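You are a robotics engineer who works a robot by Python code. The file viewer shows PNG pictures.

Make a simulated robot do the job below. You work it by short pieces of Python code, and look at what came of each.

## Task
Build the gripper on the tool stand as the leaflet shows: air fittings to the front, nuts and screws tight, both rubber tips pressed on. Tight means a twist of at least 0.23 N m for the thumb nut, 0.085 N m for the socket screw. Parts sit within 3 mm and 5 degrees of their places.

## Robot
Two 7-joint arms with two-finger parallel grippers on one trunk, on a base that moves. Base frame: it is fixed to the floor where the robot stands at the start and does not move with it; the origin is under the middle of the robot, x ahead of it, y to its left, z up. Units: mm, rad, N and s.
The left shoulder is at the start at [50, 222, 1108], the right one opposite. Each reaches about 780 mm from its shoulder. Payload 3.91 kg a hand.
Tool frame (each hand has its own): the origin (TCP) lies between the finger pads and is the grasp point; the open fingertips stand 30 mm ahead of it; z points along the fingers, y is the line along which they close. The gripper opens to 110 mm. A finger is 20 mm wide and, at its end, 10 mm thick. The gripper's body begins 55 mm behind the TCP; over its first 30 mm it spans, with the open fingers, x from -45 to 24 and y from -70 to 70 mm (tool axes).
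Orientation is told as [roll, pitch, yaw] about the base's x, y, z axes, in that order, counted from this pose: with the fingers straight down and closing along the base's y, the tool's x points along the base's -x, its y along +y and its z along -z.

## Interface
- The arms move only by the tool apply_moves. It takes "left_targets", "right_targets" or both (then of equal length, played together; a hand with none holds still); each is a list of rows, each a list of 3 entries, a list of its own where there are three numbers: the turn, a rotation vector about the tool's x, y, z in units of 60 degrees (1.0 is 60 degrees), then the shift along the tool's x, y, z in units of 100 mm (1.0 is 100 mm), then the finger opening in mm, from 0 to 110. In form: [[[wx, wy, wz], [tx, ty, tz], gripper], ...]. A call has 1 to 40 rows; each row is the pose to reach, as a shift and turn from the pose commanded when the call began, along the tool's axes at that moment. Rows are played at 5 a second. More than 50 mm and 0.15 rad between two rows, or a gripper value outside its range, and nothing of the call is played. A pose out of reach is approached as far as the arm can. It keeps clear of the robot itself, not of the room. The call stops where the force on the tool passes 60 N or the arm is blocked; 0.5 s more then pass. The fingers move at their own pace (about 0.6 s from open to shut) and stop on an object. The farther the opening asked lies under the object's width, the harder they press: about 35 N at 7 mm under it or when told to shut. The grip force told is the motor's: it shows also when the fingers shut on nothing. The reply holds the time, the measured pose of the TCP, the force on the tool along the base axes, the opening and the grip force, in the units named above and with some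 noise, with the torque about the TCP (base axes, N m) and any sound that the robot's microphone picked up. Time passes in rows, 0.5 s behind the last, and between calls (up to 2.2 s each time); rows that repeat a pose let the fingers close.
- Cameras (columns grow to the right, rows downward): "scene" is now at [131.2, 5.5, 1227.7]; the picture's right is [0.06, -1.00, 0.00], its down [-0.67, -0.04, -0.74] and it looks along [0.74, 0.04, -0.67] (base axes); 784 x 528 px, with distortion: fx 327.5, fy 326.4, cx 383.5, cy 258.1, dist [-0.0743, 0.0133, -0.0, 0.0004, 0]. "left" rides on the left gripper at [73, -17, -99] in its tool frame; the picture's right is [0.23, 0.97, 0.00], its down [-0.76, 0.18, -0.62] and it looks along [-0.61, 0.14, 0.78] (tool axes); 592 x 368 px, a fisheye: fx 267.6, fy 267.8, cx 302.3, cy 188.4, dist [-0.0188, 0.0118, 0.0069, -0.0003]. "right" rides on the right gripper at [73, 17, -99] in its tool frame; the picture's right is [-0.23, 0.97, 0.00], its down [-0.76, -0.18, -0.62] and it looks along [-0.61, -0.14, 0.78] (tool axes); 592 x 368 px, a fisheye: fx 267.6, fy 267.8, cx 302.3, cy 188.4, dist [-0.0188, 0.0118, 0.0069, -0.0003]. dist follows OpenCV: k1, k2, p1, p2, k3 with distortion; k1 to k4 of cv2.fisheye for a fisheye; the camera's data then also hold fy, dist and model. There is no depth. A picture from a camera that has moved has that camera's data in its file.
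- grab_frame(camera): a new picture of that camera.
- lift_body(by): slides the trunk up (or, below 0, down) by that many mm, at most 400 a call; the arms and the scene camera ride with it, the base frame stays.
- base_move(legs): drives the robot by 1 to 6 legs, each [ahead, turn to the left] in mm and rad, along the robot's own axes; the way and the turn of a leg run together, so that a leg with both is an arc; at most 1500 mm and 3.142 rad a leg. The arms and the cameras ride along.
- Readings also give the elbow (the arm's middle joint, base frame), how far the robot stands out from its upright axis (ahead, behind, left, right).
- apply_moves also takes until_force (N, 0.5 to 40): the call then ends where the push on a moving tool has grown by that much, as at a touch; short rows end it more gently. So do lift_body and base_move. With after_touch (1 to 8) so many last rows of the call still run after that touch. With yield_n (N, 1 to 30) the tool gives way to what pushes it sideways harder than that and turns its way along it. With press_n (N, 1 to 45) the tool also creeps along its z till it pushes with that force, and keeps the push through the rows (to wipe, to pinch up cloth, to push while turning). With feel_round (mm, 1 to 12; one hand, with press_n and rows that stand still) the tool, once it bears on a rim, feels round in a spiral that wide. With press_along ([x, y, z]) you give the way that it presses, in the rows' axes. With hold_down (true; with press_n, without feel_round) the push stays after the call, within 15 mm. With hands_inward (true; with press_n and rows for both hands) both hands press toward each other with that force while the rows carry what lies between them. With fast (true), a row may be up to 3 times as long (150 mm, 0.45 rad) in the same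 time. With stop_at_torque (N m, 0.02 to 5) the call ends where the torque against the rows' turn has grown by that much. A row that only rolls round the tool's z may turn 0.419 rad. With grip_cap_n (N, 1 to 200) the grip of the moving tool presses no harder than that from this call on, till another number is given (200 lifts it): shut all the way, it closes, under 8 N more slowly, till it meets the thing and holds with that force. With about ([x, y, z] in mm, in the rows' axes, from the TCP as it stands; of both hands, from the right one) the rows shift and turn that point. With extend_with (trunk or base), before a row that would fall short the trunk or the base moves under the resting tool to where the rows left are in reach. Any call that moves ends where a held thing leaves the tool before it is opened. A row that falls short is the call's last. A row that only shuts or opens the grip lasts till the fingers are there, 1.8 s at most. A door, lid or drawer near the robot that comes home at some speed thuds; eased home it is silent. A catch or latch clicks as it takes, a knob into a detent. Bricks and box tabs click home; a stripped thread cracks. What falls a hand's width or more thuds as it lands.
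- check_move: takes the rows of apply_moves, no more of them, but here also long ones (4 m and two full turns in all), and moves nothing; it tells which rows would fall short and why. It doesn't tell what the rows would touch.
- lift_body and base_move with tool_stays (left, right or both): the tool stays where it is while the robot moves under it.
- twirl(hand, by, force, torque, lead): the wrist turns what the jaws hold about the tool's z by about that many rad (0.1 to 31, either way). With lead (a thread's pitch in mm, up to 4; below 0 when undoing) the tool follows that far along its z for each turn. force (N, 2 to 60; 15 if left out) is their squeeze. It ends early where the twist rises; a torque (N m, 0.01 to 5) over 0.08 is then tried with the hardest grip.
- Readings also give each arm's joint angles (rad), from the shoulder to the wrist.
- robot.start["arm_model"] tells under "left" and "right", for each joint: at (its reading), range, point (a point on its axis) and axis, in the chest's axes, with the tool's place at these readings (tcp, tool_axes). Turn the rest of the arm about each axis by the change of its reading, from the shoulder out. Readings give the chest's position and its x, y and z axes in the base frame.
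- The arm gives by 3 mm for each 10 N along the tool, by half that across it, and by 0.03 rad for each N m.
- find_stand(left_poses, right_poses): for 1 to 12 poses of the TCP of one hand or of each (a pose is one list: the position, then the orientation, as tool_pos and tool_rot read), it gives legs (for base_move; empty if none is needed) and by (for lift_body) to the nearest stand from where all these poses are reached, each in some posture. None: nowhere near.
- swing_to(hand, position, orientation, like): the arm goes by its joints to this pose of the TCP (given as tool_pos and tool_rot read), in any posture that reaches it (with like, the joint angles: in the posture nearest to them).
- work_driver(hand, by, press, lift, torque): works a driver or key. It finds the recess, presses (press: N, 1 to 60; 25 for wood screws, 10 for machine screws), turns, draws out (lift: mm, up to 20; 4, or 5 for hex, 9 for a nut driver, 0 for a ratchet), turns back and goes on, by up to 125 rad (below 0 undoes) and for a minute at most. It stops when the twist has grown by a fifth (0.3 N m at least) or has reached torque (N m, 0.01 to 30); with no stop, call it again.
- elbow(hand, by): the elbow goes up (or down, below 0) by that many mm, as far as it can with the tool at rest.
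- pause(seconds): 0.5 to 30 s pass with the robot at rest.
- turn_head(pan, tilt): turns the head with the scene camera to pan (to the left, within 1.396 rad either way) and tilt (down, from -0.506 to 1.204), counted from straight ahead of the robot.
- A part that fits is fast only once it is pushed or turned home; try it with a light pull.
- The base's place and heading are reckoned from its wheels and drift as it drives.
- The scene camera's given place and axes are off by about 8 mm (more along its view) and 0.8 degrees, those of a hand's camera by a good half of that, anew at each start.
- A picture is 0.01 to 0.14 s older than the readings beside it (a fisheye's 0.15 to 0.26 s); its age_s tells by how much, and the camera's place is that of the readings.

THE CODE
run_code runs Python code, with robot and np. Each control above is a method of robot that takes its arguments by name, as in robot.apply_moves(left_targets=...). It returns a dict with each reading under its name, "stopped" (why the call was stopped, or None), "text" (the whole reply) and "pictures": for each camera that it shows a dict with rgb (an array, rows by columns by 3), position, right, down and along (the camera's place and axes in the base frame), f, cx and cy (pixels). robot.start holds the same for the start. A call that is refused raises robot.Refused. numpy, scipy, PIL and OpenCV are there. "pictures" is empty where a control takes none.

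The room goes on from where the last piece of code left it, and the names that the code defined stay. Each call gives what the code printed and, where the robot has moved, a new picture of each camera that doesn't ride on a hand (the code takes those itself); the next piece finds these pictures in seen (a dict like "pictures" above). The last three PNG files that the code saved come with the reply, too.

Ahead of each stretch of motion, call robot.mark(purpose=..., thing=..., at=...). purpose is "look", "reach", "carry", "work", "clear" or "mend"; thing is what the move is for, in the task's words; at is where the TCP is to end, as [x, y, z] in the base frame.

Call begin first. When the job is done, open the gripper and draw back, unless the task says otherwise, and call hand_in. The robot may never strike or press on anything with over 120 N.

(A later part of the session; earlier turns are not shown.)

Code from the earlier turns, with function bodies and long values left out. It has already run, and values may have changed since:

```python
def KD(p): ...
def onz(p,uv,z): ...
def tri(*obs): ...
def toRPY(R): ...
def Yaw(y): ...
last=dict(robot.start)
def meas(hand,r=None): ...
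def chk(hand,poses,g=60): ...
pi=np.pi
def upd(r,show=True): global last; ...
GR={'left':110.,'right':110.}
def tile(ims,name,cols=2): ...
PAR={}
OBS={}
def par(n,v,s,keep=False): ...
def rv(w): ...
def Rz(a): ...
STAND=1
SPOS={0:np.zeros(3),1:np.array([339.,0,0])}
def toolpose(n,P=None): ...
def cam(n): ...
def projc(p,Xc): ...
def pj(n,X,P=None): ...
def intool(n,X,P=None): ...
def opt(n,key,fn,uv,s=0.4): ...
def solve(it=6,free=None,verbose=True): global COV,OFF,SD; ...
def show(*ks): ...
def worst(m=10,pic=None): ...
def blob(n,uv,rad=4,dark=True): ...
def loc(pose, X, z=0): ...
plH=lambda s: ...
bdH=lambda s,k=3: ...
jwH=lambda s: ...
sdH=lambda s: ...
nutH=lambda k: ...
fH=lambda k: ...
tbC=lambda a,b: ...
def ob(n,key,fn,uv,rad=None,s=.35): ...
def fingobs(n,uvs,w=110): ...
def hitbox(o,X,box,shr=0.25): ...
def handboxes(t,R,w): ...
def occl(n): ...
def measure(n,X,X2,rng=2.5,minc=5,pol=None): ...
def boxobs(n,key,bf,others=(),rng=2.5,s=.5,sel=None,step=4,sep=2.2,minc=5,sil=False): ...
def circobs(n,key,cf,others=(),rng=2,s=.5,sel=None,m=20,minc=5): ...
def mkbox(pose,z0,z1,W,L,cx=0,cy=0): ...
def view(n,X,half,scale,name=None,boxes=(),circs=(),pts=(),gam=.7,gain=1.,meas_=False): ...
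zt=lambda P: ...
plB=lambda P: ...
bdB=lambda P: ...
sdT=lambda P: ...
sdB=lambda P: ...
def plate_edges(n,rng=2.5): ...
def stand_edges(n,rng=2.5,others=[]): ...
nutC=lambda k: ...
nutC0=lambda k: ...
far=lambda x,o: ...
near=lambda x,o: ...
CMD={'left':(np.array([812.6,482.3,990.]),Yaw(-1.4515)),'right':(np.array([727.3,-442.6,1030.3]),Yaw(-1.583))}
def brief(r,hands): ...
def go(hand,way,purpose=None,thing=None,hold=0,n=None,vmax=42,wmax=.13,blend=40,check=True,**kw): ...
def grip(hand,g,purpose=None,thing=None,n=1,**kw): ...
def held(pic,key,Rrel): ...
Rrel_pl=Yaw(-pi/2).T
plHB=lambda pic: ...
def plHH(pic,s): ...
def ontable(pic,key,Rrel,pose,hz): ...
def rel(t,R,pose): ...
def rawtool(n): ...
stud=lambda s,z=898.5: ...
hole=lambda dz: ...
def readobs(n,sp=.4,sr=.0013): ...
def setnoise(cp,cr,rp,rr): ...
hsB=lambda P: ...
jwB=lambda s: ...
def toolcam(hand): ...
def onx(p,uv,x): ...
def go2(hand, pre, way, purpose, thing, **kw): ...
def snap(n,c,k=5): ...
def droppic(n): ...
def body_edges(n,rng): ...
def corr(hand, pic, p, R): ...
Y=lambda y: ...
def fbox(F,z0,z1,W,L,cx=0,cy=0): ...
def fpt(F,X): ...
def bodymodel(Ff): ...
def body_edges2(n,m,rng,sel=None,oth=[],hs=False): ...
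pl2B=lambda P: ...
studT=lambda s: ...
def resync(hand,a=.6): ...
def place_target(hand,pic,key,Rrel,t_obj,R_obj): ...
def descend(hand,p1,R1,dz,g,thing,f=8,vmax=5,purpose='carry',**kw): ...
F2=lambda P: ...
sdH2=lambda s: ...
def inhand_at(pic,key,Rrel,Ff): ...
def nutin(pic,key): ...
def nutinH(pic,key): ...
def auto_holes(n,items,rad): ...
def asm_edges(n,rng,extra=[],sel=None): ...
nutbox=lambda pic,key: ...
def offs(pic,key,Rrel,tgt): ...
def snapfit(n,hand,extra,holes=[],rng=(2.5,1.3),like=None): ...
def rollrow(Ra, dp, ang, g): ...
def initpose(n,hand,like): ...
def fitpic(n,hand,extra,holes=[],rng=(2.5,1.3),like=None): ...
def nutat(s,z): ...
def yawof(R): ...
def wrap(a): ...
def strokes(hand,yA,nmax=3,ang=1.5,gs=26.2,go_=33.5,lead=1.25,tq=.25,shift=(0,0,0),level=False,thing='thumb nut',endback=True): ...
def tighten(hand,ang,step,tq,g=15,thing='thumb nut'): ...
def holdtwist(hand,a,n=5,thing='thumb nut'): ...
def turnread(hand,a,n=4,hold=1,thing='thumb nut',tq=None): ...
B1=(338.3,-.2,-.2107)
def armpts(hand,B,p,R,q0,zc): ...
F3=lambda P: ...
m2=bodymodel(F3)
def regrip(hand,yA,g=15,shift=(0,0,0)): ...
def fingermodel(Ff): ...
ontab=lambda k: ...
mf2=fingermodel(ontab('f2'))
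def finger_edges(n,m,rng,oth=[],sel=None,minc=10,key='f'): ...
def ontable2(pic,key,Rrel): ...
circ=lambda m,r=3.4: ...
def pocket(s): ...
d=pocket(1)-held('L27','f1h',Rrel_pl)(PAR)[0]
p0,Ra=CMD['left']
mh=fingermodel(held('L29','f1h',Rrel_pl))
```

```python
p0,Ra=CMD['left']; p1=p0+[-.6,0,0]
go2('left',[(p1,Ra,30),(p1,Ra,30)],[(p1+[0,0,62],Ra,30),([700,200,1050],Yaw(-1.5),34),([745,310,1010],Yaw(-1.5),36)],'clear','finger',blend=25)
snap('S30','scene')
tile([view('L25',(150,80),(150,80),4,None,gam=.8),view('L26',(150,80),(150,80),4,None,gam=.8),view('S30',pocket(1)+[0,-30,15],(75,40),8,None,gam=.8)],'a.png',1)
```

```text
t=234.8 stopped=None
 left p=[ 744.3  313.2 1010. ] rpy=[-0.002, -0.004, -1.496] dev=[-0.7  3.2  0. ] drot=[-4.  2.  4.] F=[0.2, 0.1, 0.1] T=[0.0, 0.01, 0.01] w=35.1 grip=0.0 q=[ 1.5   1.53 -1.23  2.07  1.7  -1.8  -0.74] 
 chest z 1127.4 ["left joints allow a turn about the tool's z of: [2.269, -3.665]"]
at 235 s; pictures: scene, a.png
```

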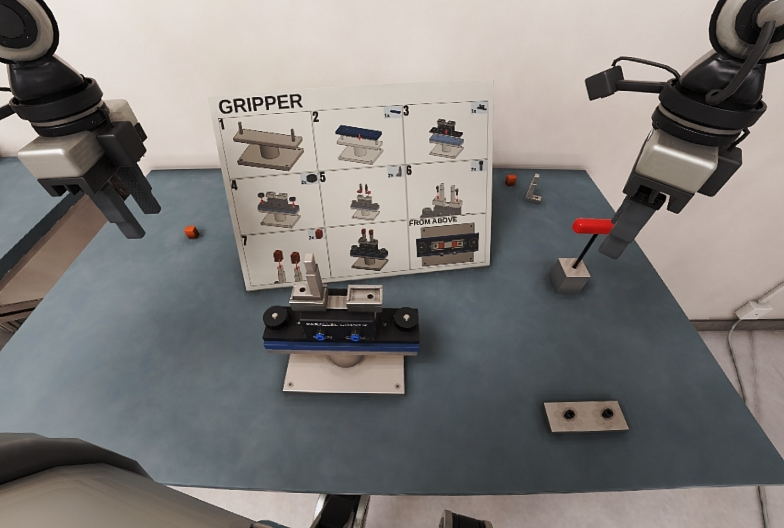

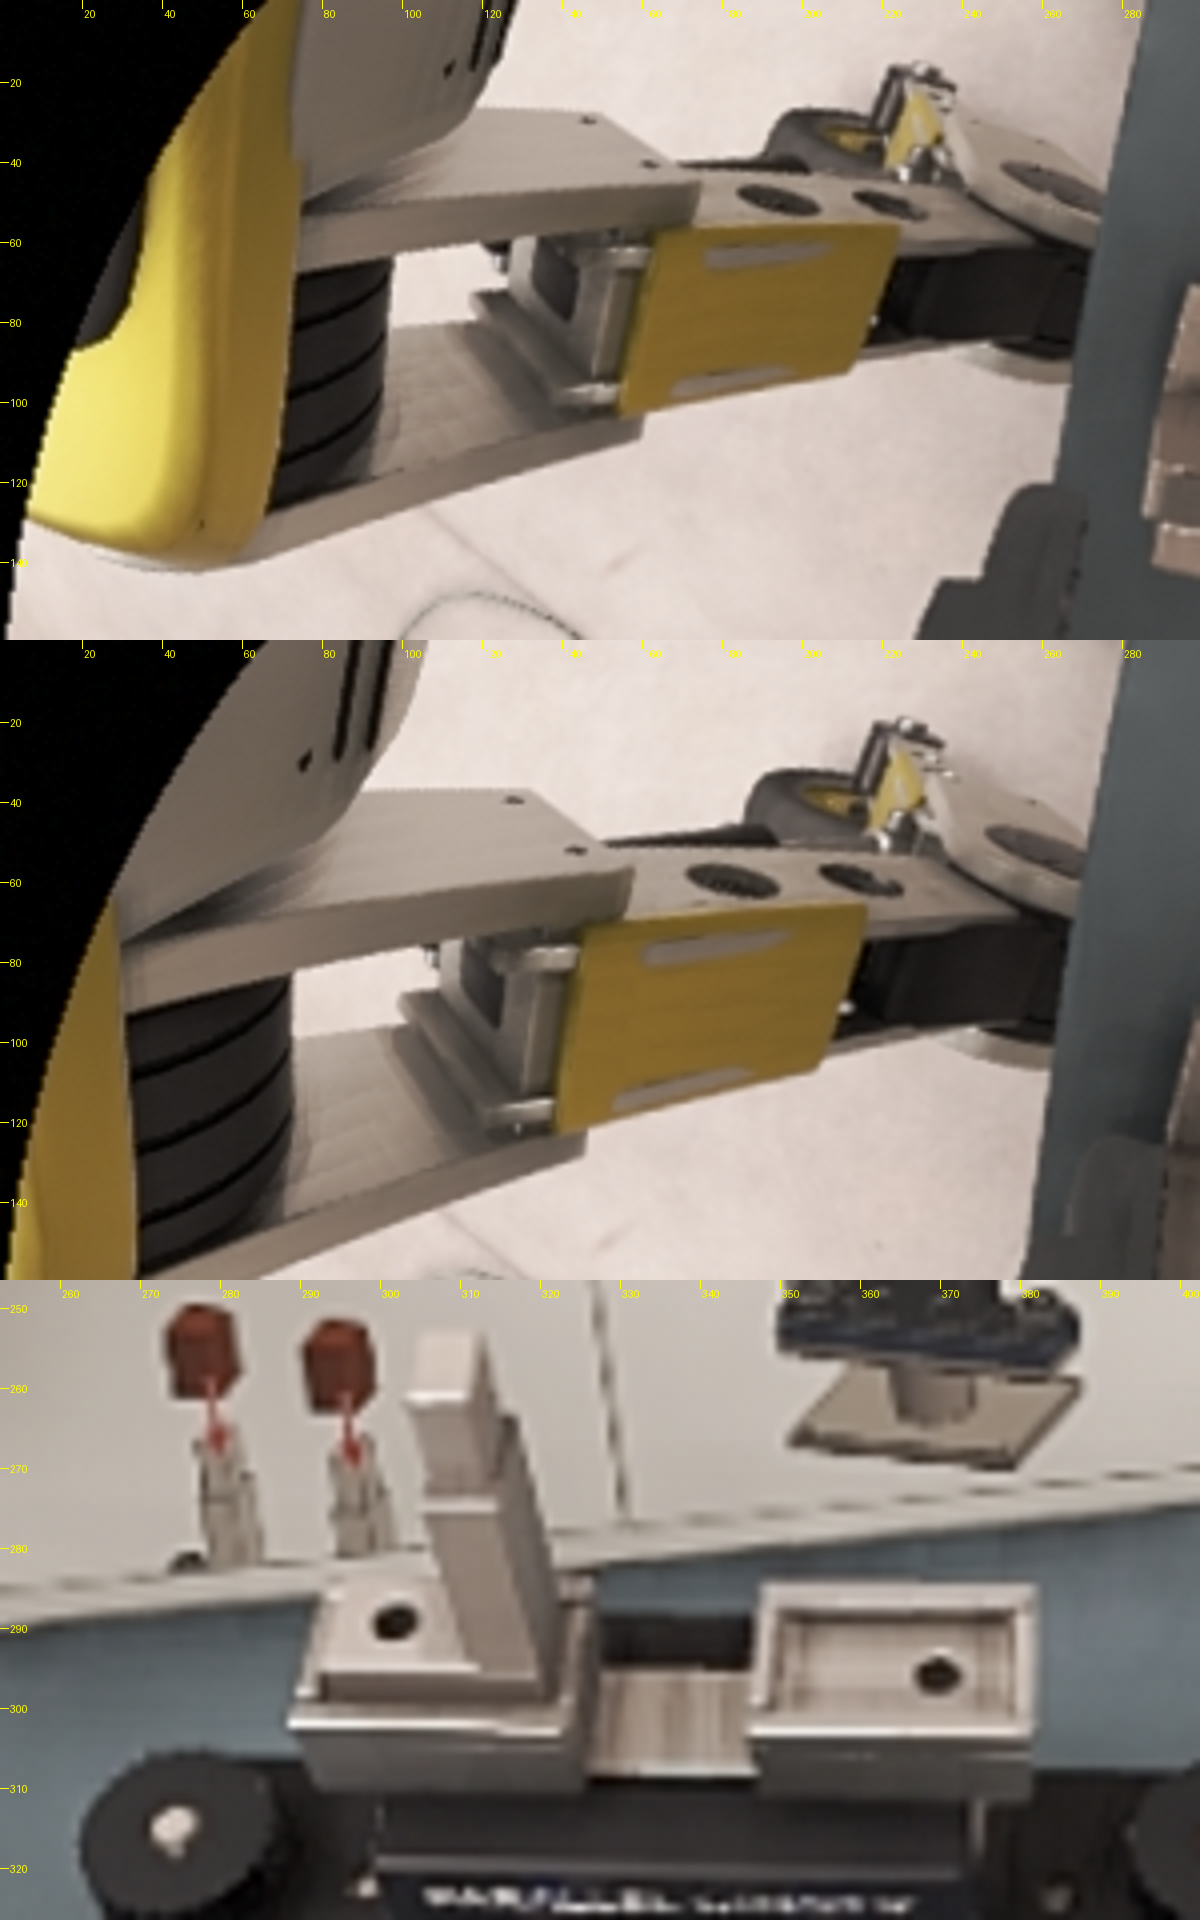

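```python
def torob(X,B=B1): return Rz(B[2]).T@(X-[B[0],B[1],0])
for nm,a,b in(('plate upper outer',(153.5,103.5),(138,122.5)),('plate upper inner',(164,57.5),(145.5,71)),('plate lower outer',(212,91.5),(204,107)),('fork outer end',(159.5,108.5),(145.5,128))):
    X,e=tri((cam('L25'),np.array(a)),(cam('L26'),np.array(b))); print(nm,torob(X),e)
print(fpt((np.r_[PAR['table'][:2],0],Rz(PAR['table'][2])),[[-PAR['tb_d'][0],-100,0],[-PAR['tb_d'][0],-250,0]]))
tile([view('S30',(525,186),(26,20),16,None,gam=.8),view('S1',(503,160),(22,18),16,None,gam=.8)],'a.png')
```

```text
plate upper outer [  32.   -159.99  673.37] [[-0.2, -0.2], [0.2, 0.3]]
plate upper inner [ 36.24 -86.85 682.27] [[-0.2, -0.5], [0.2, 0.6]]
plate lower outer [  98.72 -141.46  607.75] [[0.2, 0.2], [-0.2, -0.2]]
fork outer end [  40.21 -169.01  665.69] [[-0.0, -0.0], [0.0, 0.0]]
[[ 502.18  -42.31    0.  ]
 [ 506.6  -192.25    0.  ]]
at 235 s; pictures: a.png
```

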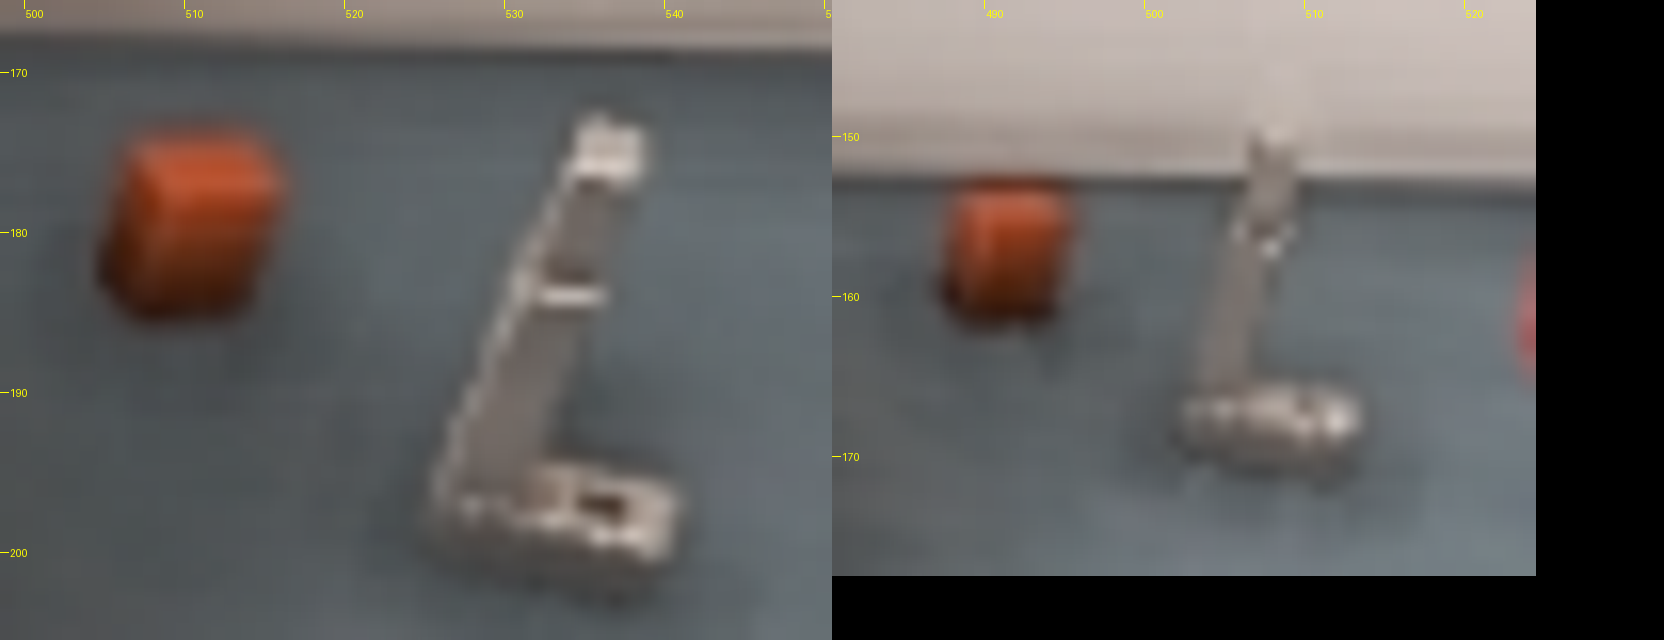

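```python
PAR['f2'][:]=[*onz(cam('S30'),(536,197),806.6)[:2],pi-.15]; par('f2',PAR['f2'],np.array([20,20,.5]))
auto_holes('S30',[('sL',sdH(1)),('sR',sdH(-1))],3.5); auto_holes('S30',[('jh-1',m2['jh-1'])],4.5)
par('f1p',[*pocket(1)[:2],PAR['body3'][2]],np.array([1,1,.03])); par('zf',943.5,1.5)
inpk=lambda k:(lambda P:(np.array([P[k][0],P[k][1],P['zf'][0]]),Rz(P[k][2])))
mp1=fingermodel(inpk('f1p'))
OBS[('L29','inh')]=inhand_at('L29','f1h',Rrel_pl,inpk('f1p'))
ob('S30','f1h',mp1['hole'],(301.8,289),4.5)
opt('S30','f2h',mf2['hole'],(536,197),.5); opt('S30','f2t',mf2['top'],(536.4,175),.5); opt('S1','f2h',mf2['hole'],(510,167),.6); opt('S1','f2t',mf2['top'],(508.3,149.3),1.)
solve(3)
for g in(1.5,1.):
    asm_edges('S30',g,mp1['boxes']); finger_edges('S30',mp1,g,[m2['jw1']],key='p1'); finger_edges('S30',mf2,g,key='f2'); solve(3)
worst(4,['S30']); show('f2','f1p','zf')
up2=fpt(ontab('f2')(PAR),[0,-16.1,0])[0]; print(up2)
robot.mark(purpose='reach',thing='finger',at=meas('right')[0].tolist())
r=upd(robot.base_move(legs=[[0,.81]],tool_stays='right'))
r=upd(robot.turn_head(pan=-.62,tilt=.85),False); print(r['head pan, tilt'])
```

```text
sL [-0.1 -0.1]; sR [ 0.1 -0.1]; jh-1 [0.1 0.1]; rms 0.44953978139217265 n 2982 step 0.007274414370033144
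rms 0.4515951894000631 n 3161 step 0.00448888297701284
rms 0.4464542218040727 n 3157 step 0.002390713029306944
[(0.8, ('S30', 'p1foot')), (0.6, ('S30', 'jw1')), (0.5, ('S30', 'p1ten')), (0.5, ('S30', 'jw-1'))]
f2 [1038.655 -305.855    2.816] +- [1.349 0.889 0.049]
f1p [667.294  97.974   0.024] +- [0.315 0.297 0.008]
zf [943.403] +- [0.584]
[1043.8  -290.6   798.12]
clock: 244.1
left_tool_pos: [424.9, 502.9, 1009.6]
left_tool_rot: [-0.003, -0.004, -0.756]
left_wrist_force: [-0.2, -0.1, -0.2]
left_wrist_torque: [-0.02, 0.0, 0.01]
left_gripper_width: 35.1
left_finger_force: 0.0
left_joint angles: [1.478, 1.536, -1.215, 2.066, 1.7, -1.805, -0.738]
left_elbow: [145.0, 489.3, 1132.2]
right_tool_pos: [730.0, -246.8, 1018.1]
right_tool_rot: [-0.003, 0.011, -2.196]
right_wrist_force: [1.0, 0.0, 0.0]
right_wrist_torque: [-0.02, 0.0, 0.02]
right_gripper_width: 50.3
right_finger_force: 0.0
right_joint angles: [1.859, 1.955, -1.435, 2.353, -1.353, 1.92, 0.012]
right_elbow: [558.7, -456.4, 1104.5]
trunk travel left (down, up): [-368.0, 114.0]
robot x, y, heading: [337.2, 0.3, 0.526]
stands out: [389.0, 293.0, 580.0, 566.0]
chest position: [339.2, -0.3, 1127.2]
chest axes: [[0.8633, 0.5048, 0.0], [-0.5048, 0.8633, 0.0], [0.0, 0.0, 1.0]]
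head pan, tilt: [0.25, 0.848]
stops so far: 1
stopped in leg 1: the robot was blocked (the scanner: something stands in the base's way); the commanded pose is now the measured one
[-0.621, 0.85]
at 246 s; pictures: scene
```

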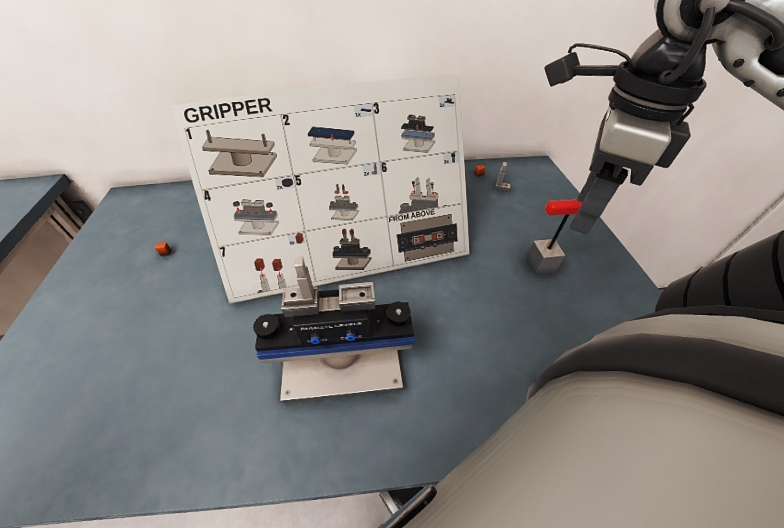

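```python
def newstand(k,r):
    global STAND
    STAND=k; SPOS[k]=np.r_[r['chest position'][:2],0.]; par('st%d'%k,PAR['st%d'%(k-1)] if k>2 else [0,0,0],np.array([4,4,.012]))
newstand(2,last); B2=(339.2,-.3,.529)
snap('S31','scene')
def regscene(n,extra,holes,fm=[]):
    auto_holes(n,holes,4); solve(3,free=lambda k:k in('n_'+n,'st%d'%STAND),verbose=False)
    for g in(2,1.2):
        asm_edges(n,g,extra)
        for key,m,oth in fm: finger_edges(n,m,g,oth,key=key)
        solve(3,free=lambda k:k in('n_'+n,'st%d'%STAND),verbose=False)
    worst(4,[n]); show('st%d'%STAND)
regscene('S31',mp1['boxes'],[('sL',sdH(1)),('sR',sdH(-1)),('jh-1',m2['jh-1']),('f1h',mp1['hole'])],[('p1',mp1,[m2['jw1']])])
opt('S31','keyb',lambda P:P['keyb'],pj('S31',PAR['keyb'])[0],5)
def w2r(p,R=None):   # world (stand 1) to the frame the robot reads now
    s=PAR['st%d'%STAND]; Z=Rz(s[2]); o=SPOS[STAND]; q=Z.T@(np.array(p,float)-o-[s[0],s[1],0])+o
    return q if R is None else (q,Z.T@R)
CMD['right']=meas('right'); GR['right']=50; CMD['left']=meas('left')
Rf2=Yaw(PAR['f2'][2]-pi-pi/2); print(toRPY(Rf2))
print(chk('right',[([860,-330,1000],Rf2),([1000,-320,940],Rf2),([1044,-291,900],Rf2),([1044,-291,848],Rf2),([1030,-310,950],Rf2),([850,-320,1030],Rf2),([700,-120,1040],Yaw(-1.6)),([668,40,1030],Yaw(-1.55)),([668,40,990],Yaw(-1.55))]))
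print(armpts('right',B2,[1044,-291,848],Rf2,[1.5,1,-1.4,.7,-1.4,1.6,-1],1127))
view('S31',(495,180),(35,25),12,'a.png',mf2['boxes'],gam=.8)
```

```text
sL [ 0.6 -0.6]; sR [ 0.7 -0.3]; jh-1 [ 0.9 -0. ]; f1h [ 1.  -0.4]; [(1.1, ('S31', 'p1foot')), (0.7, ('S31', 'jw1')), (0.7, ('S31', 'p1ten')), (0.6, ('S31', 'sR'))]
st2 [0.1982 0.0784 0.0028] +- [0.618 0.808 0.002]
[ 0.   0.  -1.9]
every row is in reach
(array([ 1.33,  1.04, -1.49,  0.61, -1.53,  1.39, -1.15]), np.float64(0.000372345468714471), array([ 494.5 , -166.89, 1127.  ]), array([ 759.78, -297.59, 1087.94]), array([1044.07, -291.04, 1038.  ]))
at 246 s; pictures: scene, a.png
```

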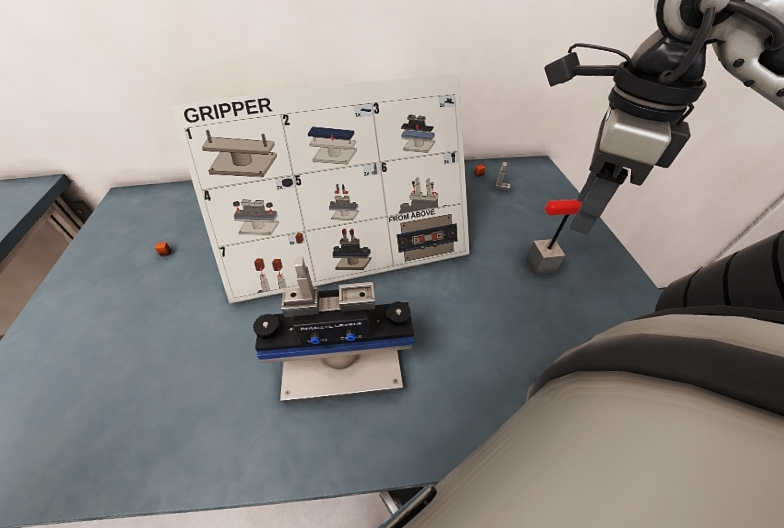

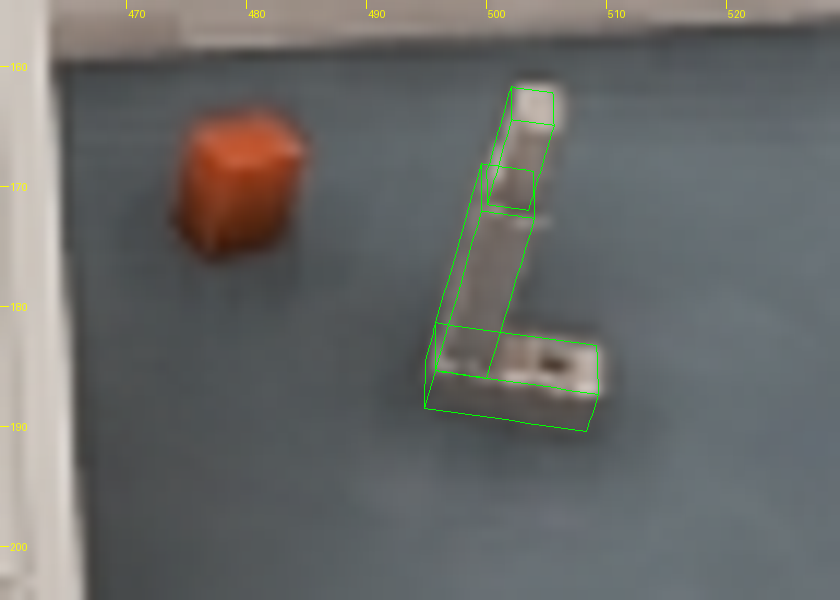

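```python
t=w2r(up2)
go('right',[([860,-320,1010],Yaw(-2.0),40),([t[0]-15,t[1]-5,945],Rf2,36),([t[0],t[1],925],Rf2,36),([t[0],t[1],897],Rf2,36)],'reach','finger',hold=2,blend=40)
snap('R7','right'); readobs('R7',1.2,.0015); snap('S32','scene')
view('R7',(296,144),(200,144),3,'a.png',mf2['boxes'],gam=.7)
```

```text
t=248.4 stopped=None
 right p=[1042.8 -292.4  898.6] rpy=[0.0, -0.003, -1.888] dev=[0.02 0.26 1.6 ] drot=[-3.  1.  8.] F=[0.2, -0.3, 1.0] T=[-0.01, 0.0, -0.01] w=36.4 grip=0.1 q=[ 1.42  1.09 -1.44  0.69 -1.61  1.51 -1.13] 
 chest z 1129.2 ["right joints allow a turn about the tool's z of: [4.014, -1.745]", 'stops so far: 1']
at 248 s; pictures: scene, a.png
```

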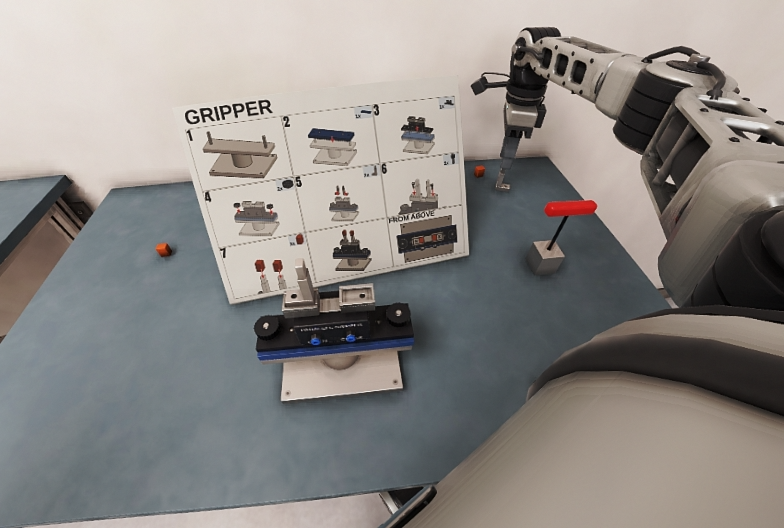

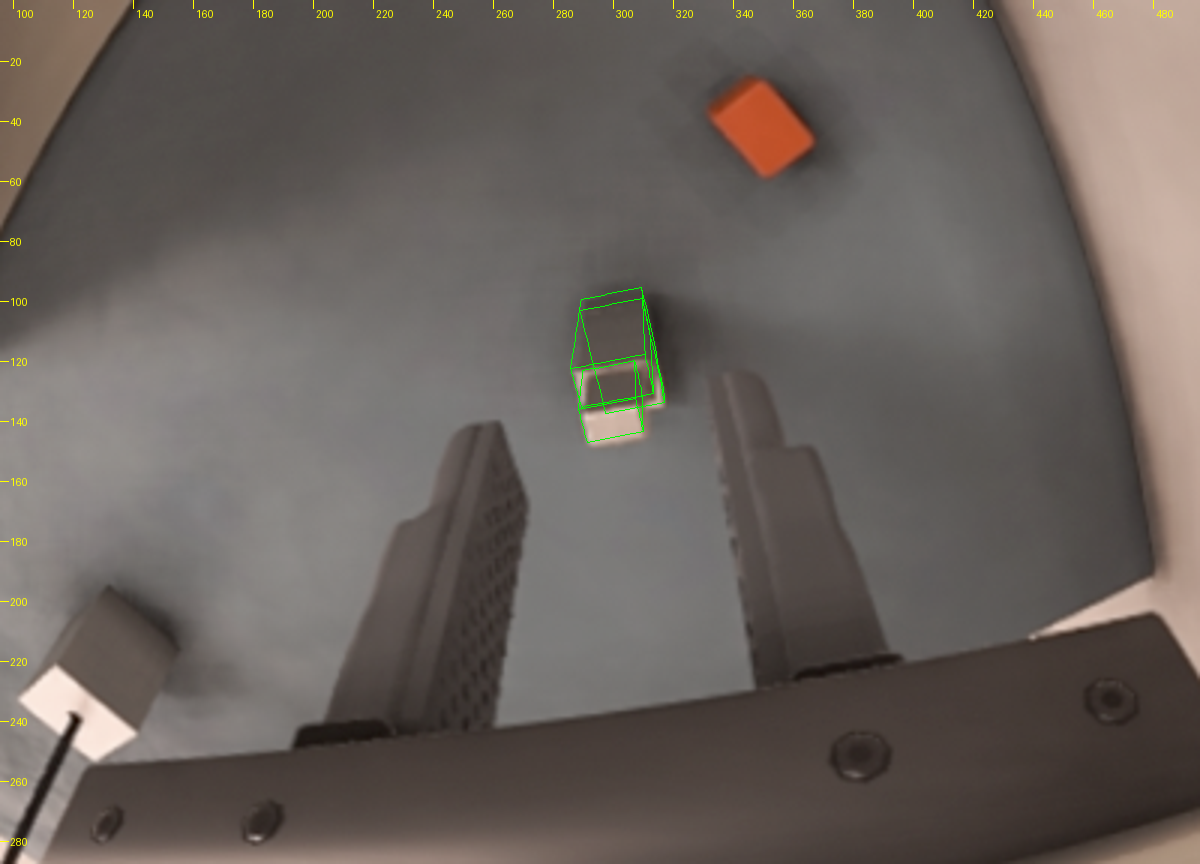

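```python
opt('R7','keyb',lambda P:P['keyb'],(120,239),1.)
opt('R7','f2t',mf2['top'],(300,141.3),.6); opt('S31','f2h',mf2['hole'],(505.6,184.8),.5); opt('S31','f2t',mf2['top'],(504.3,163.4),.5)
par('tp_d',[18,14,22],4)   # along the finger's width, across it, height
c=onz(cam('R7'),(350,42),820); e=onz(cam('R7'),(361,35),820)-onz(cam('R7'),(350,25),820); print(c,np.arctan2(e[1],e[0]))
par('tipR',[c[0],c[1],np.arctan2(e[1],e[0])],np.array([10,10,.5]))
c=onz(cam('L2'),(347.5,167),820); e=onz(cam('L2'),(355.5,164),820)-onz(cam('L2'),(350,175),820); print(c,np.arctan2(e[1],e[0]))
par('tipL',[c[0],c[1],np.arctan2(e[1],e[0])],np.array([10,10,.5]))
tipbox=lambda Ff:(lambda P:fbox(Ff(P),0,P['tp_d'][2],P['tp_d'][0],P['tp_d'][1]))
tR=tipbox(ontab('tipR')); tL=tipbox(ontab('tipL'))
solve(2)
for g in(2,1.2):
    finger_edges('R7',mf2,g,key='f2',minc=8); boxobs('R7','tipR',tR,rng=g+1,sil=True,step=3,sep=1.); boxobs('L2','tipL',tL,rng=g+1,sil=True,step=2,sep=1.)
    for n in('S30','S31'): boxobs(n,'tipR',tR,rng=g,sil=True,step=2,sep=1.,s=.8); boxobs(n,'tipL',tL,rng=g,sil=True,step=2,sep=1.,s=.8)
    solve(3)
worst(4,['R7']); show('f2','tipR','tipL','tp_d'); print(toolpose('R7')[0],toRPY(toolpose('R7')[1])*1000)
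tile([view('R7',(325,85),(55,70),6,None,mf2['boxes']+[tR],gam=.7,meas_=True),view('L2',(347,164),(25,25),12,None,[tL],gam=.8),view('S31',(162,248),(20,20),12,None,[tL],gam=.8),view('S31',(480,170),(20,20),12,None,[tR],gam=.8)],'a.png')
```

```text
[1097.95 -261.97  820.  ] -1.2302200588073242
[899.64 398.84 820.  ] 1.6151461589810918
rms 0.44529051650335033 n 3356 step 0.04619301126696321
rms 0.45522542876054933 n 3481 step 0.02724770554267573
rms 0.4497052002524929 n 3479 step 0.0073476709434937984
[(1.3, ('R7', 'f2up')), (1.0, ('R7', 'f2ten')), (0.8, ('R7', 'f2t')), (0.6, ('R7', 'read'))]
f2 [1038.4   -306.142    2.78 ] +- [0.719 0.603 0.018]
tipR [1097.994 -262.222   -1.36 ] +- [0.725 0.635 0.016]
tipL [900.894 397.85    1.686] +- [0.402 0.433 0.042]
tp_d [17.369 14.283 21.932] +- [0.278 0.177 0.621]
[1043.92 -289.89  897.89] [   -1.46    -4.13 -1883.43]
at 248 s; pictures: a.png
```

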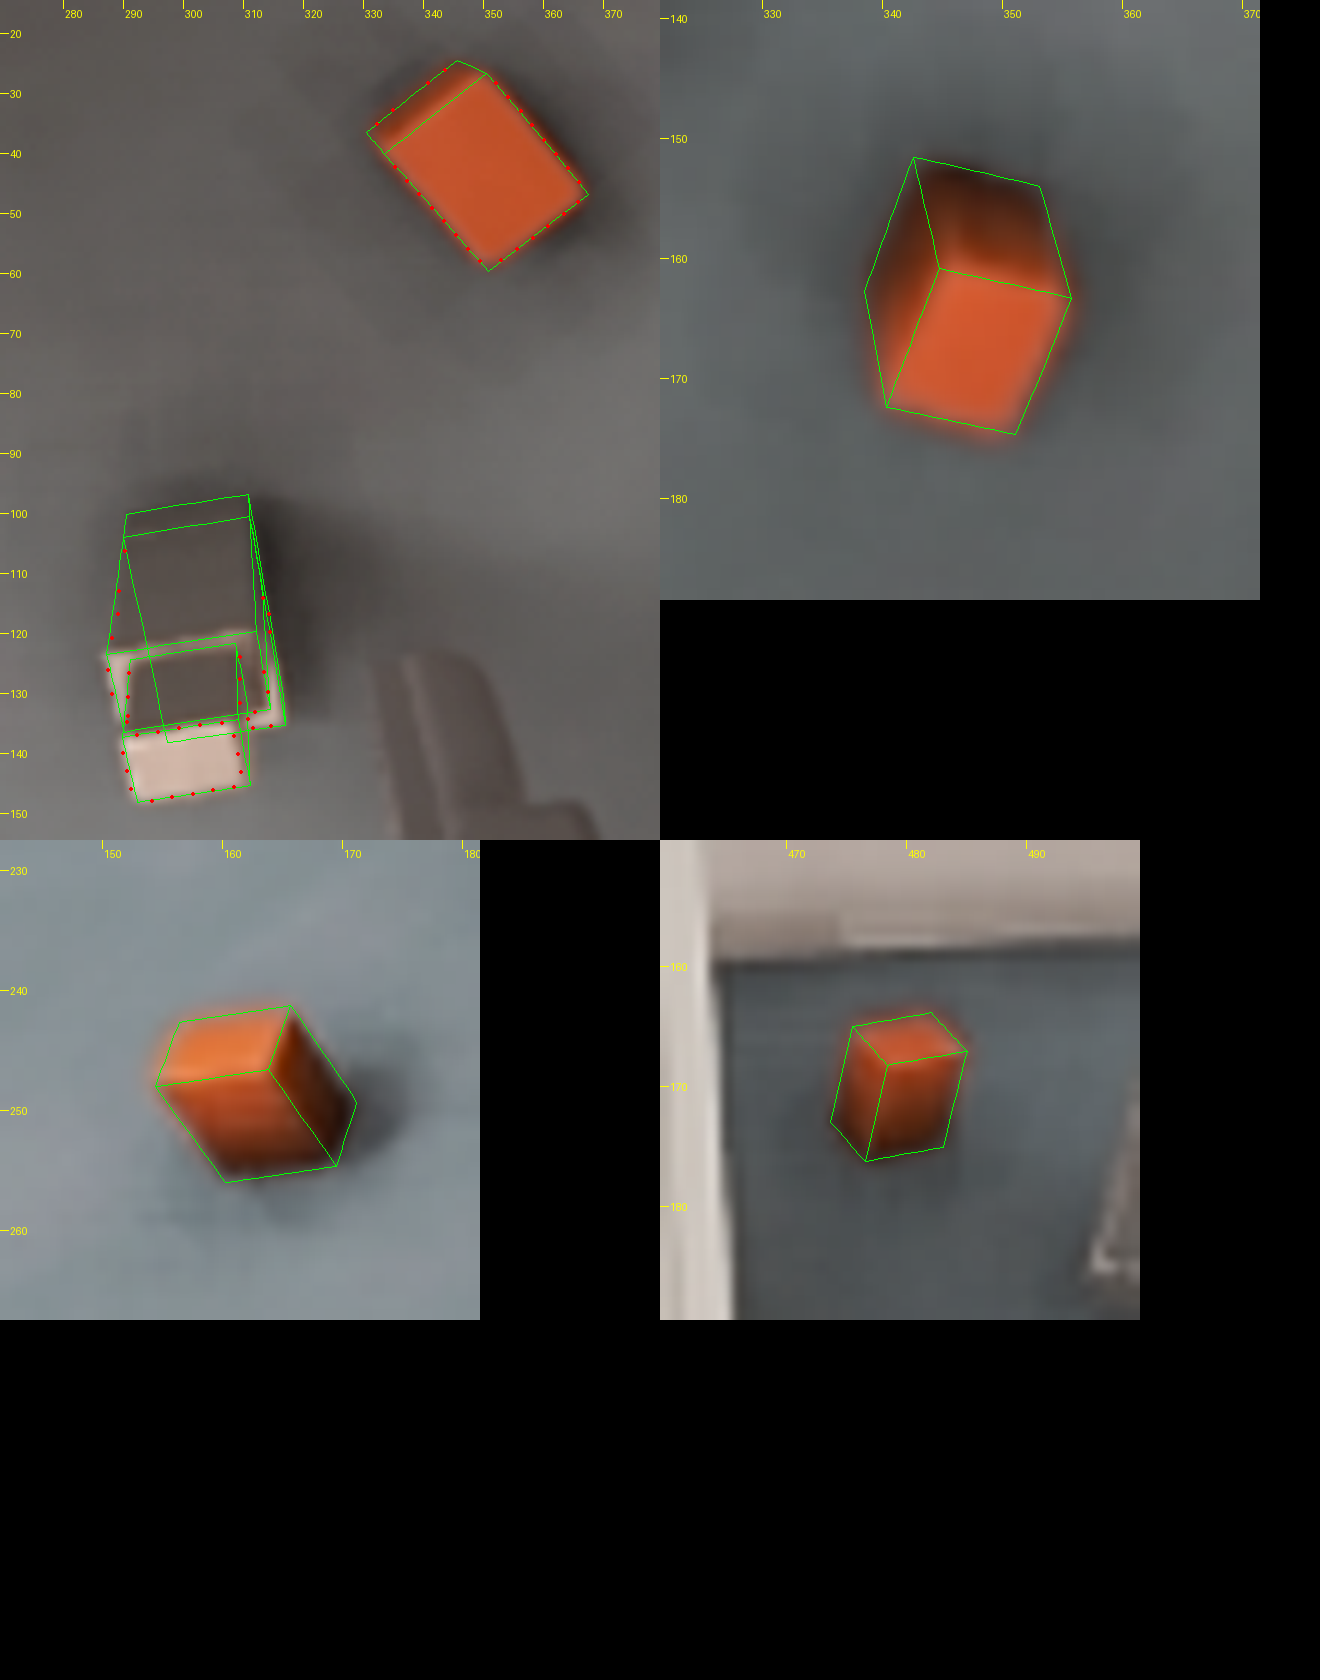

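```python
up2=fpt(ontab('f2')(PAR),[0,-16.1,0])[0]; Rf2=Yaw(PAR['f2'][2]-pi-pi/2)
p,R=corr('right','R7',[up2[0],up2[1],847],Rf2); print(p-CMD['right'][0])
go('right',[(p+[0,0,30],R,30),(p,R,26)],'reach','finger',vmax=22,blend=10)
grip('right',5,n=2)
snap('R8','right'); readobs('R8',1.2,.0015); initpose('R8','right','R7')
Rrel_f2=Yaw(-pi-pi/2).T
par('f2h',[-16.1,0,48.9,0,0,0],np.array([1.5,.25,1.5,.005,.012,.015]))
OBS[('R8','ontable')]=ontable2('R8','f2h',Rrel_f2)
mh=fingermodel(held('R8','f2h',Rrel_f2))
for g in(2,1.2):
    finger_edges('R8',mh,g,minc=5); boxobs('R8','tipR',tR,rng=g+1,sil=True,step=3,sep=1.); solve(3)
worst(4,['R8']); show('f2h')
tile([view('R8',(305,165),(45,55),8,None,gam=.6),view('R8',(305,165),(45,55),8,None,mh['boxes'],gam=.6,meas_=True)],'a.png')
```

```text
[  0.17  -1.19 -50.89]
t=249.8 stopped=None
 right p=[1044.5 -292.7  847.5] rpy=[-0.002, 0.004, -1.943] dev=[1.55 1.15 1.39] drot=[1. 3. 2.] F=[0.5, -0.2, -0.2] T=[0.01, -0.02, -0.03] w=26.3 grip=0.1 q=[ 1.3   1.03 -1.44  0.59 -1.56  1.4  -1.12] 
 chest z 1129.2 ["right joints allow a turn about the tool's z of: [4.014, -1.745]", 'stops so far: 1']
t=250.6 stopped=None
 right p=[1043.4 -294.6  847.9] rpy=[-0.001, 0.003, -1.942] dev=[ 0.45 -0.75  1.79] drot=[-0.  3.  3.] F=[1.0, 0.6, 0.4] T=[-0.02, 0.0, -0.04] w=15.3 grip=34.8 q=[ 1.3   1.03 -1.44  0.59 -1.56  1.4  -1.12] 
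 chest z 1129.2 ["right joints allow a turn about the tool's z of: [4.014, -1.745]", 'stops so far: 1']
rms 0.4533496345199464 n 3537 step 0.059837114154637314
rms 0.4527030341269483 n 3538 step 0.02217484488549923
[(1.5, ('R8', 'ften')), (0.6, ('R8', 'read')), (0.5, ('R8', 'tipR')), (0.1, ('R8', 'ontable'))]
f2h [-15.357   0.012  48.216   0.     -0.003   0.005] +- [0.591 0.215 0.663 0.003 0.004 0.012]
at 251 s; pictures: scene, a.png
```

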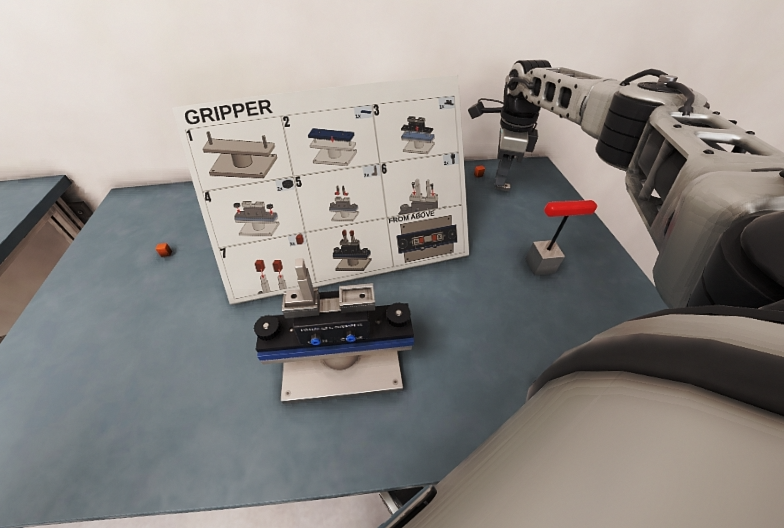

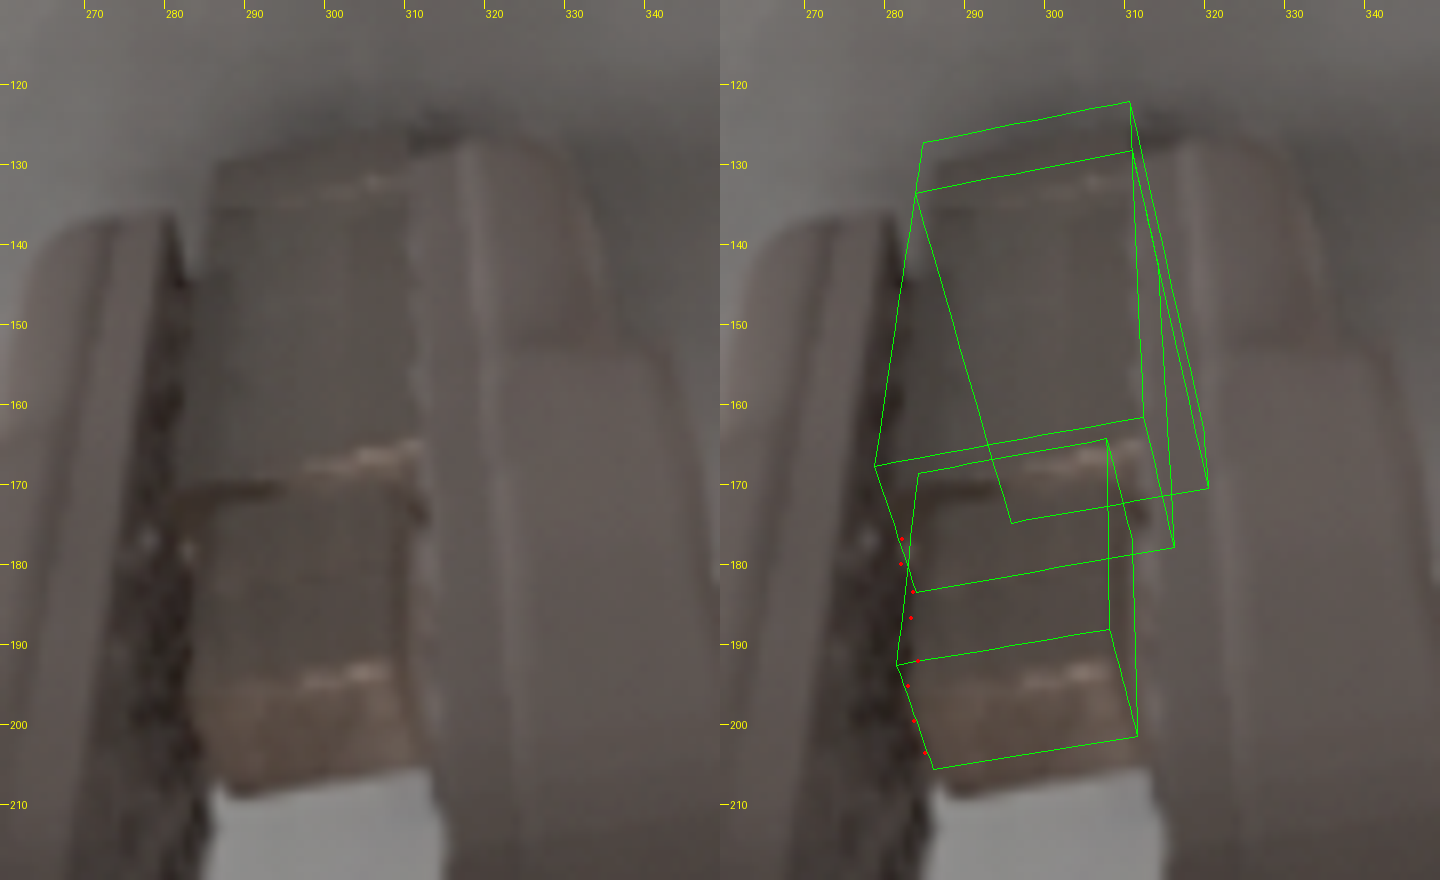

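```python
for k in('ffoot','fup','ften'): OBS.pop(('R8',k),None)
opt('R8','top',mh['top'],(298.6,200.6),.6); solve(3,verbose=False)
for g in(1.5,1.):
    finger_edges('R8',mh,g,minc=5); solve(3)
worst(4,['R8']); show('f2h')
im0=view('R8',(305,165),(45,55),6,None,mh['boxes'],gam=.6,meas_=True)
yb=PAR['body3'][2]; e=PAR['f2h']; Rt=Rz(yb+pi)@(rv(e[3:])@Rrel_f2).T; tp=pocket(-1)-Rt@e[:3]+[0,0,13]; tp,Rt=w2r(tp,Rt); print(tp,toRPY(Rt))
resync('right',.5); p0,Ra=CMD['right']
go('right',[(p0+[-3,-2,55],Ra,5),([930,-330,1010],Ra,5),([790,-280,1035],Yaw(-1.8),5),([tp[0]+5,tp[1]-35,1035],Rt,5),([tp[0],tp[1],1022],Rt,5),(tp,Rt,5)],'carry','finger',hold=2,blend=45,vmax=40)
snap('R9','right'); readobs('R9',1.2,.0015); snap('S33','scene')
mh=fingermodel(held('R9','f2h',Rrel_f2))
tile([view('R9',(300,120),(110,110),4,None,mh['boxes']+mp1['boxes']+[m2['jw1'],m2['jw-1'],sdB],gam=.7),view('S33',pocket(-1),(50,50),9,None,mh['boxes']+[m2['jw1'],m2['jw-1']],gam=.7),im0],'a.png',2)
```

```text
rms 0.4535016824603658 n 3549 step 0.018705560615128985
rms 0.4515314843697904 n 3546 step 0.0012299390124979868
[(0.9, ('R8', 'top')), (0.8, ('R8', 'read')), (0.7, ('R8', 'ften')), (0.5, ('R8', 'tipR'))]
f2h [-16.917   0.085  47.702   0.002  -0.003  -0.001] +- [0.587 0.215 0.654 0.003 0.004 0.012]
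[ 668.38   39.98 1002.54] [ 0.    0.   -1.56]
t=255.2 stopped=None
 right p=[666.1  43.4 998.6] rpy=[0.006, 0.0, -1.556] dev=[-2.28  3.42 -3.94] drot=[-3. -5. -1.] F=[0.5, 0.0, -1.6] T=[0.02, -0.01, 0.01] w=15.3 grip=35.7 q=[ 1.61  0.75 -1.36  2.29 -1.39  1.73  0.51] 
 chest z 1127.5 ["right joints allow a turn about the tool's z of: [2.443, -3.491]", 'stops so far: 1']
at 255 s; pictures: scene, a.png
```

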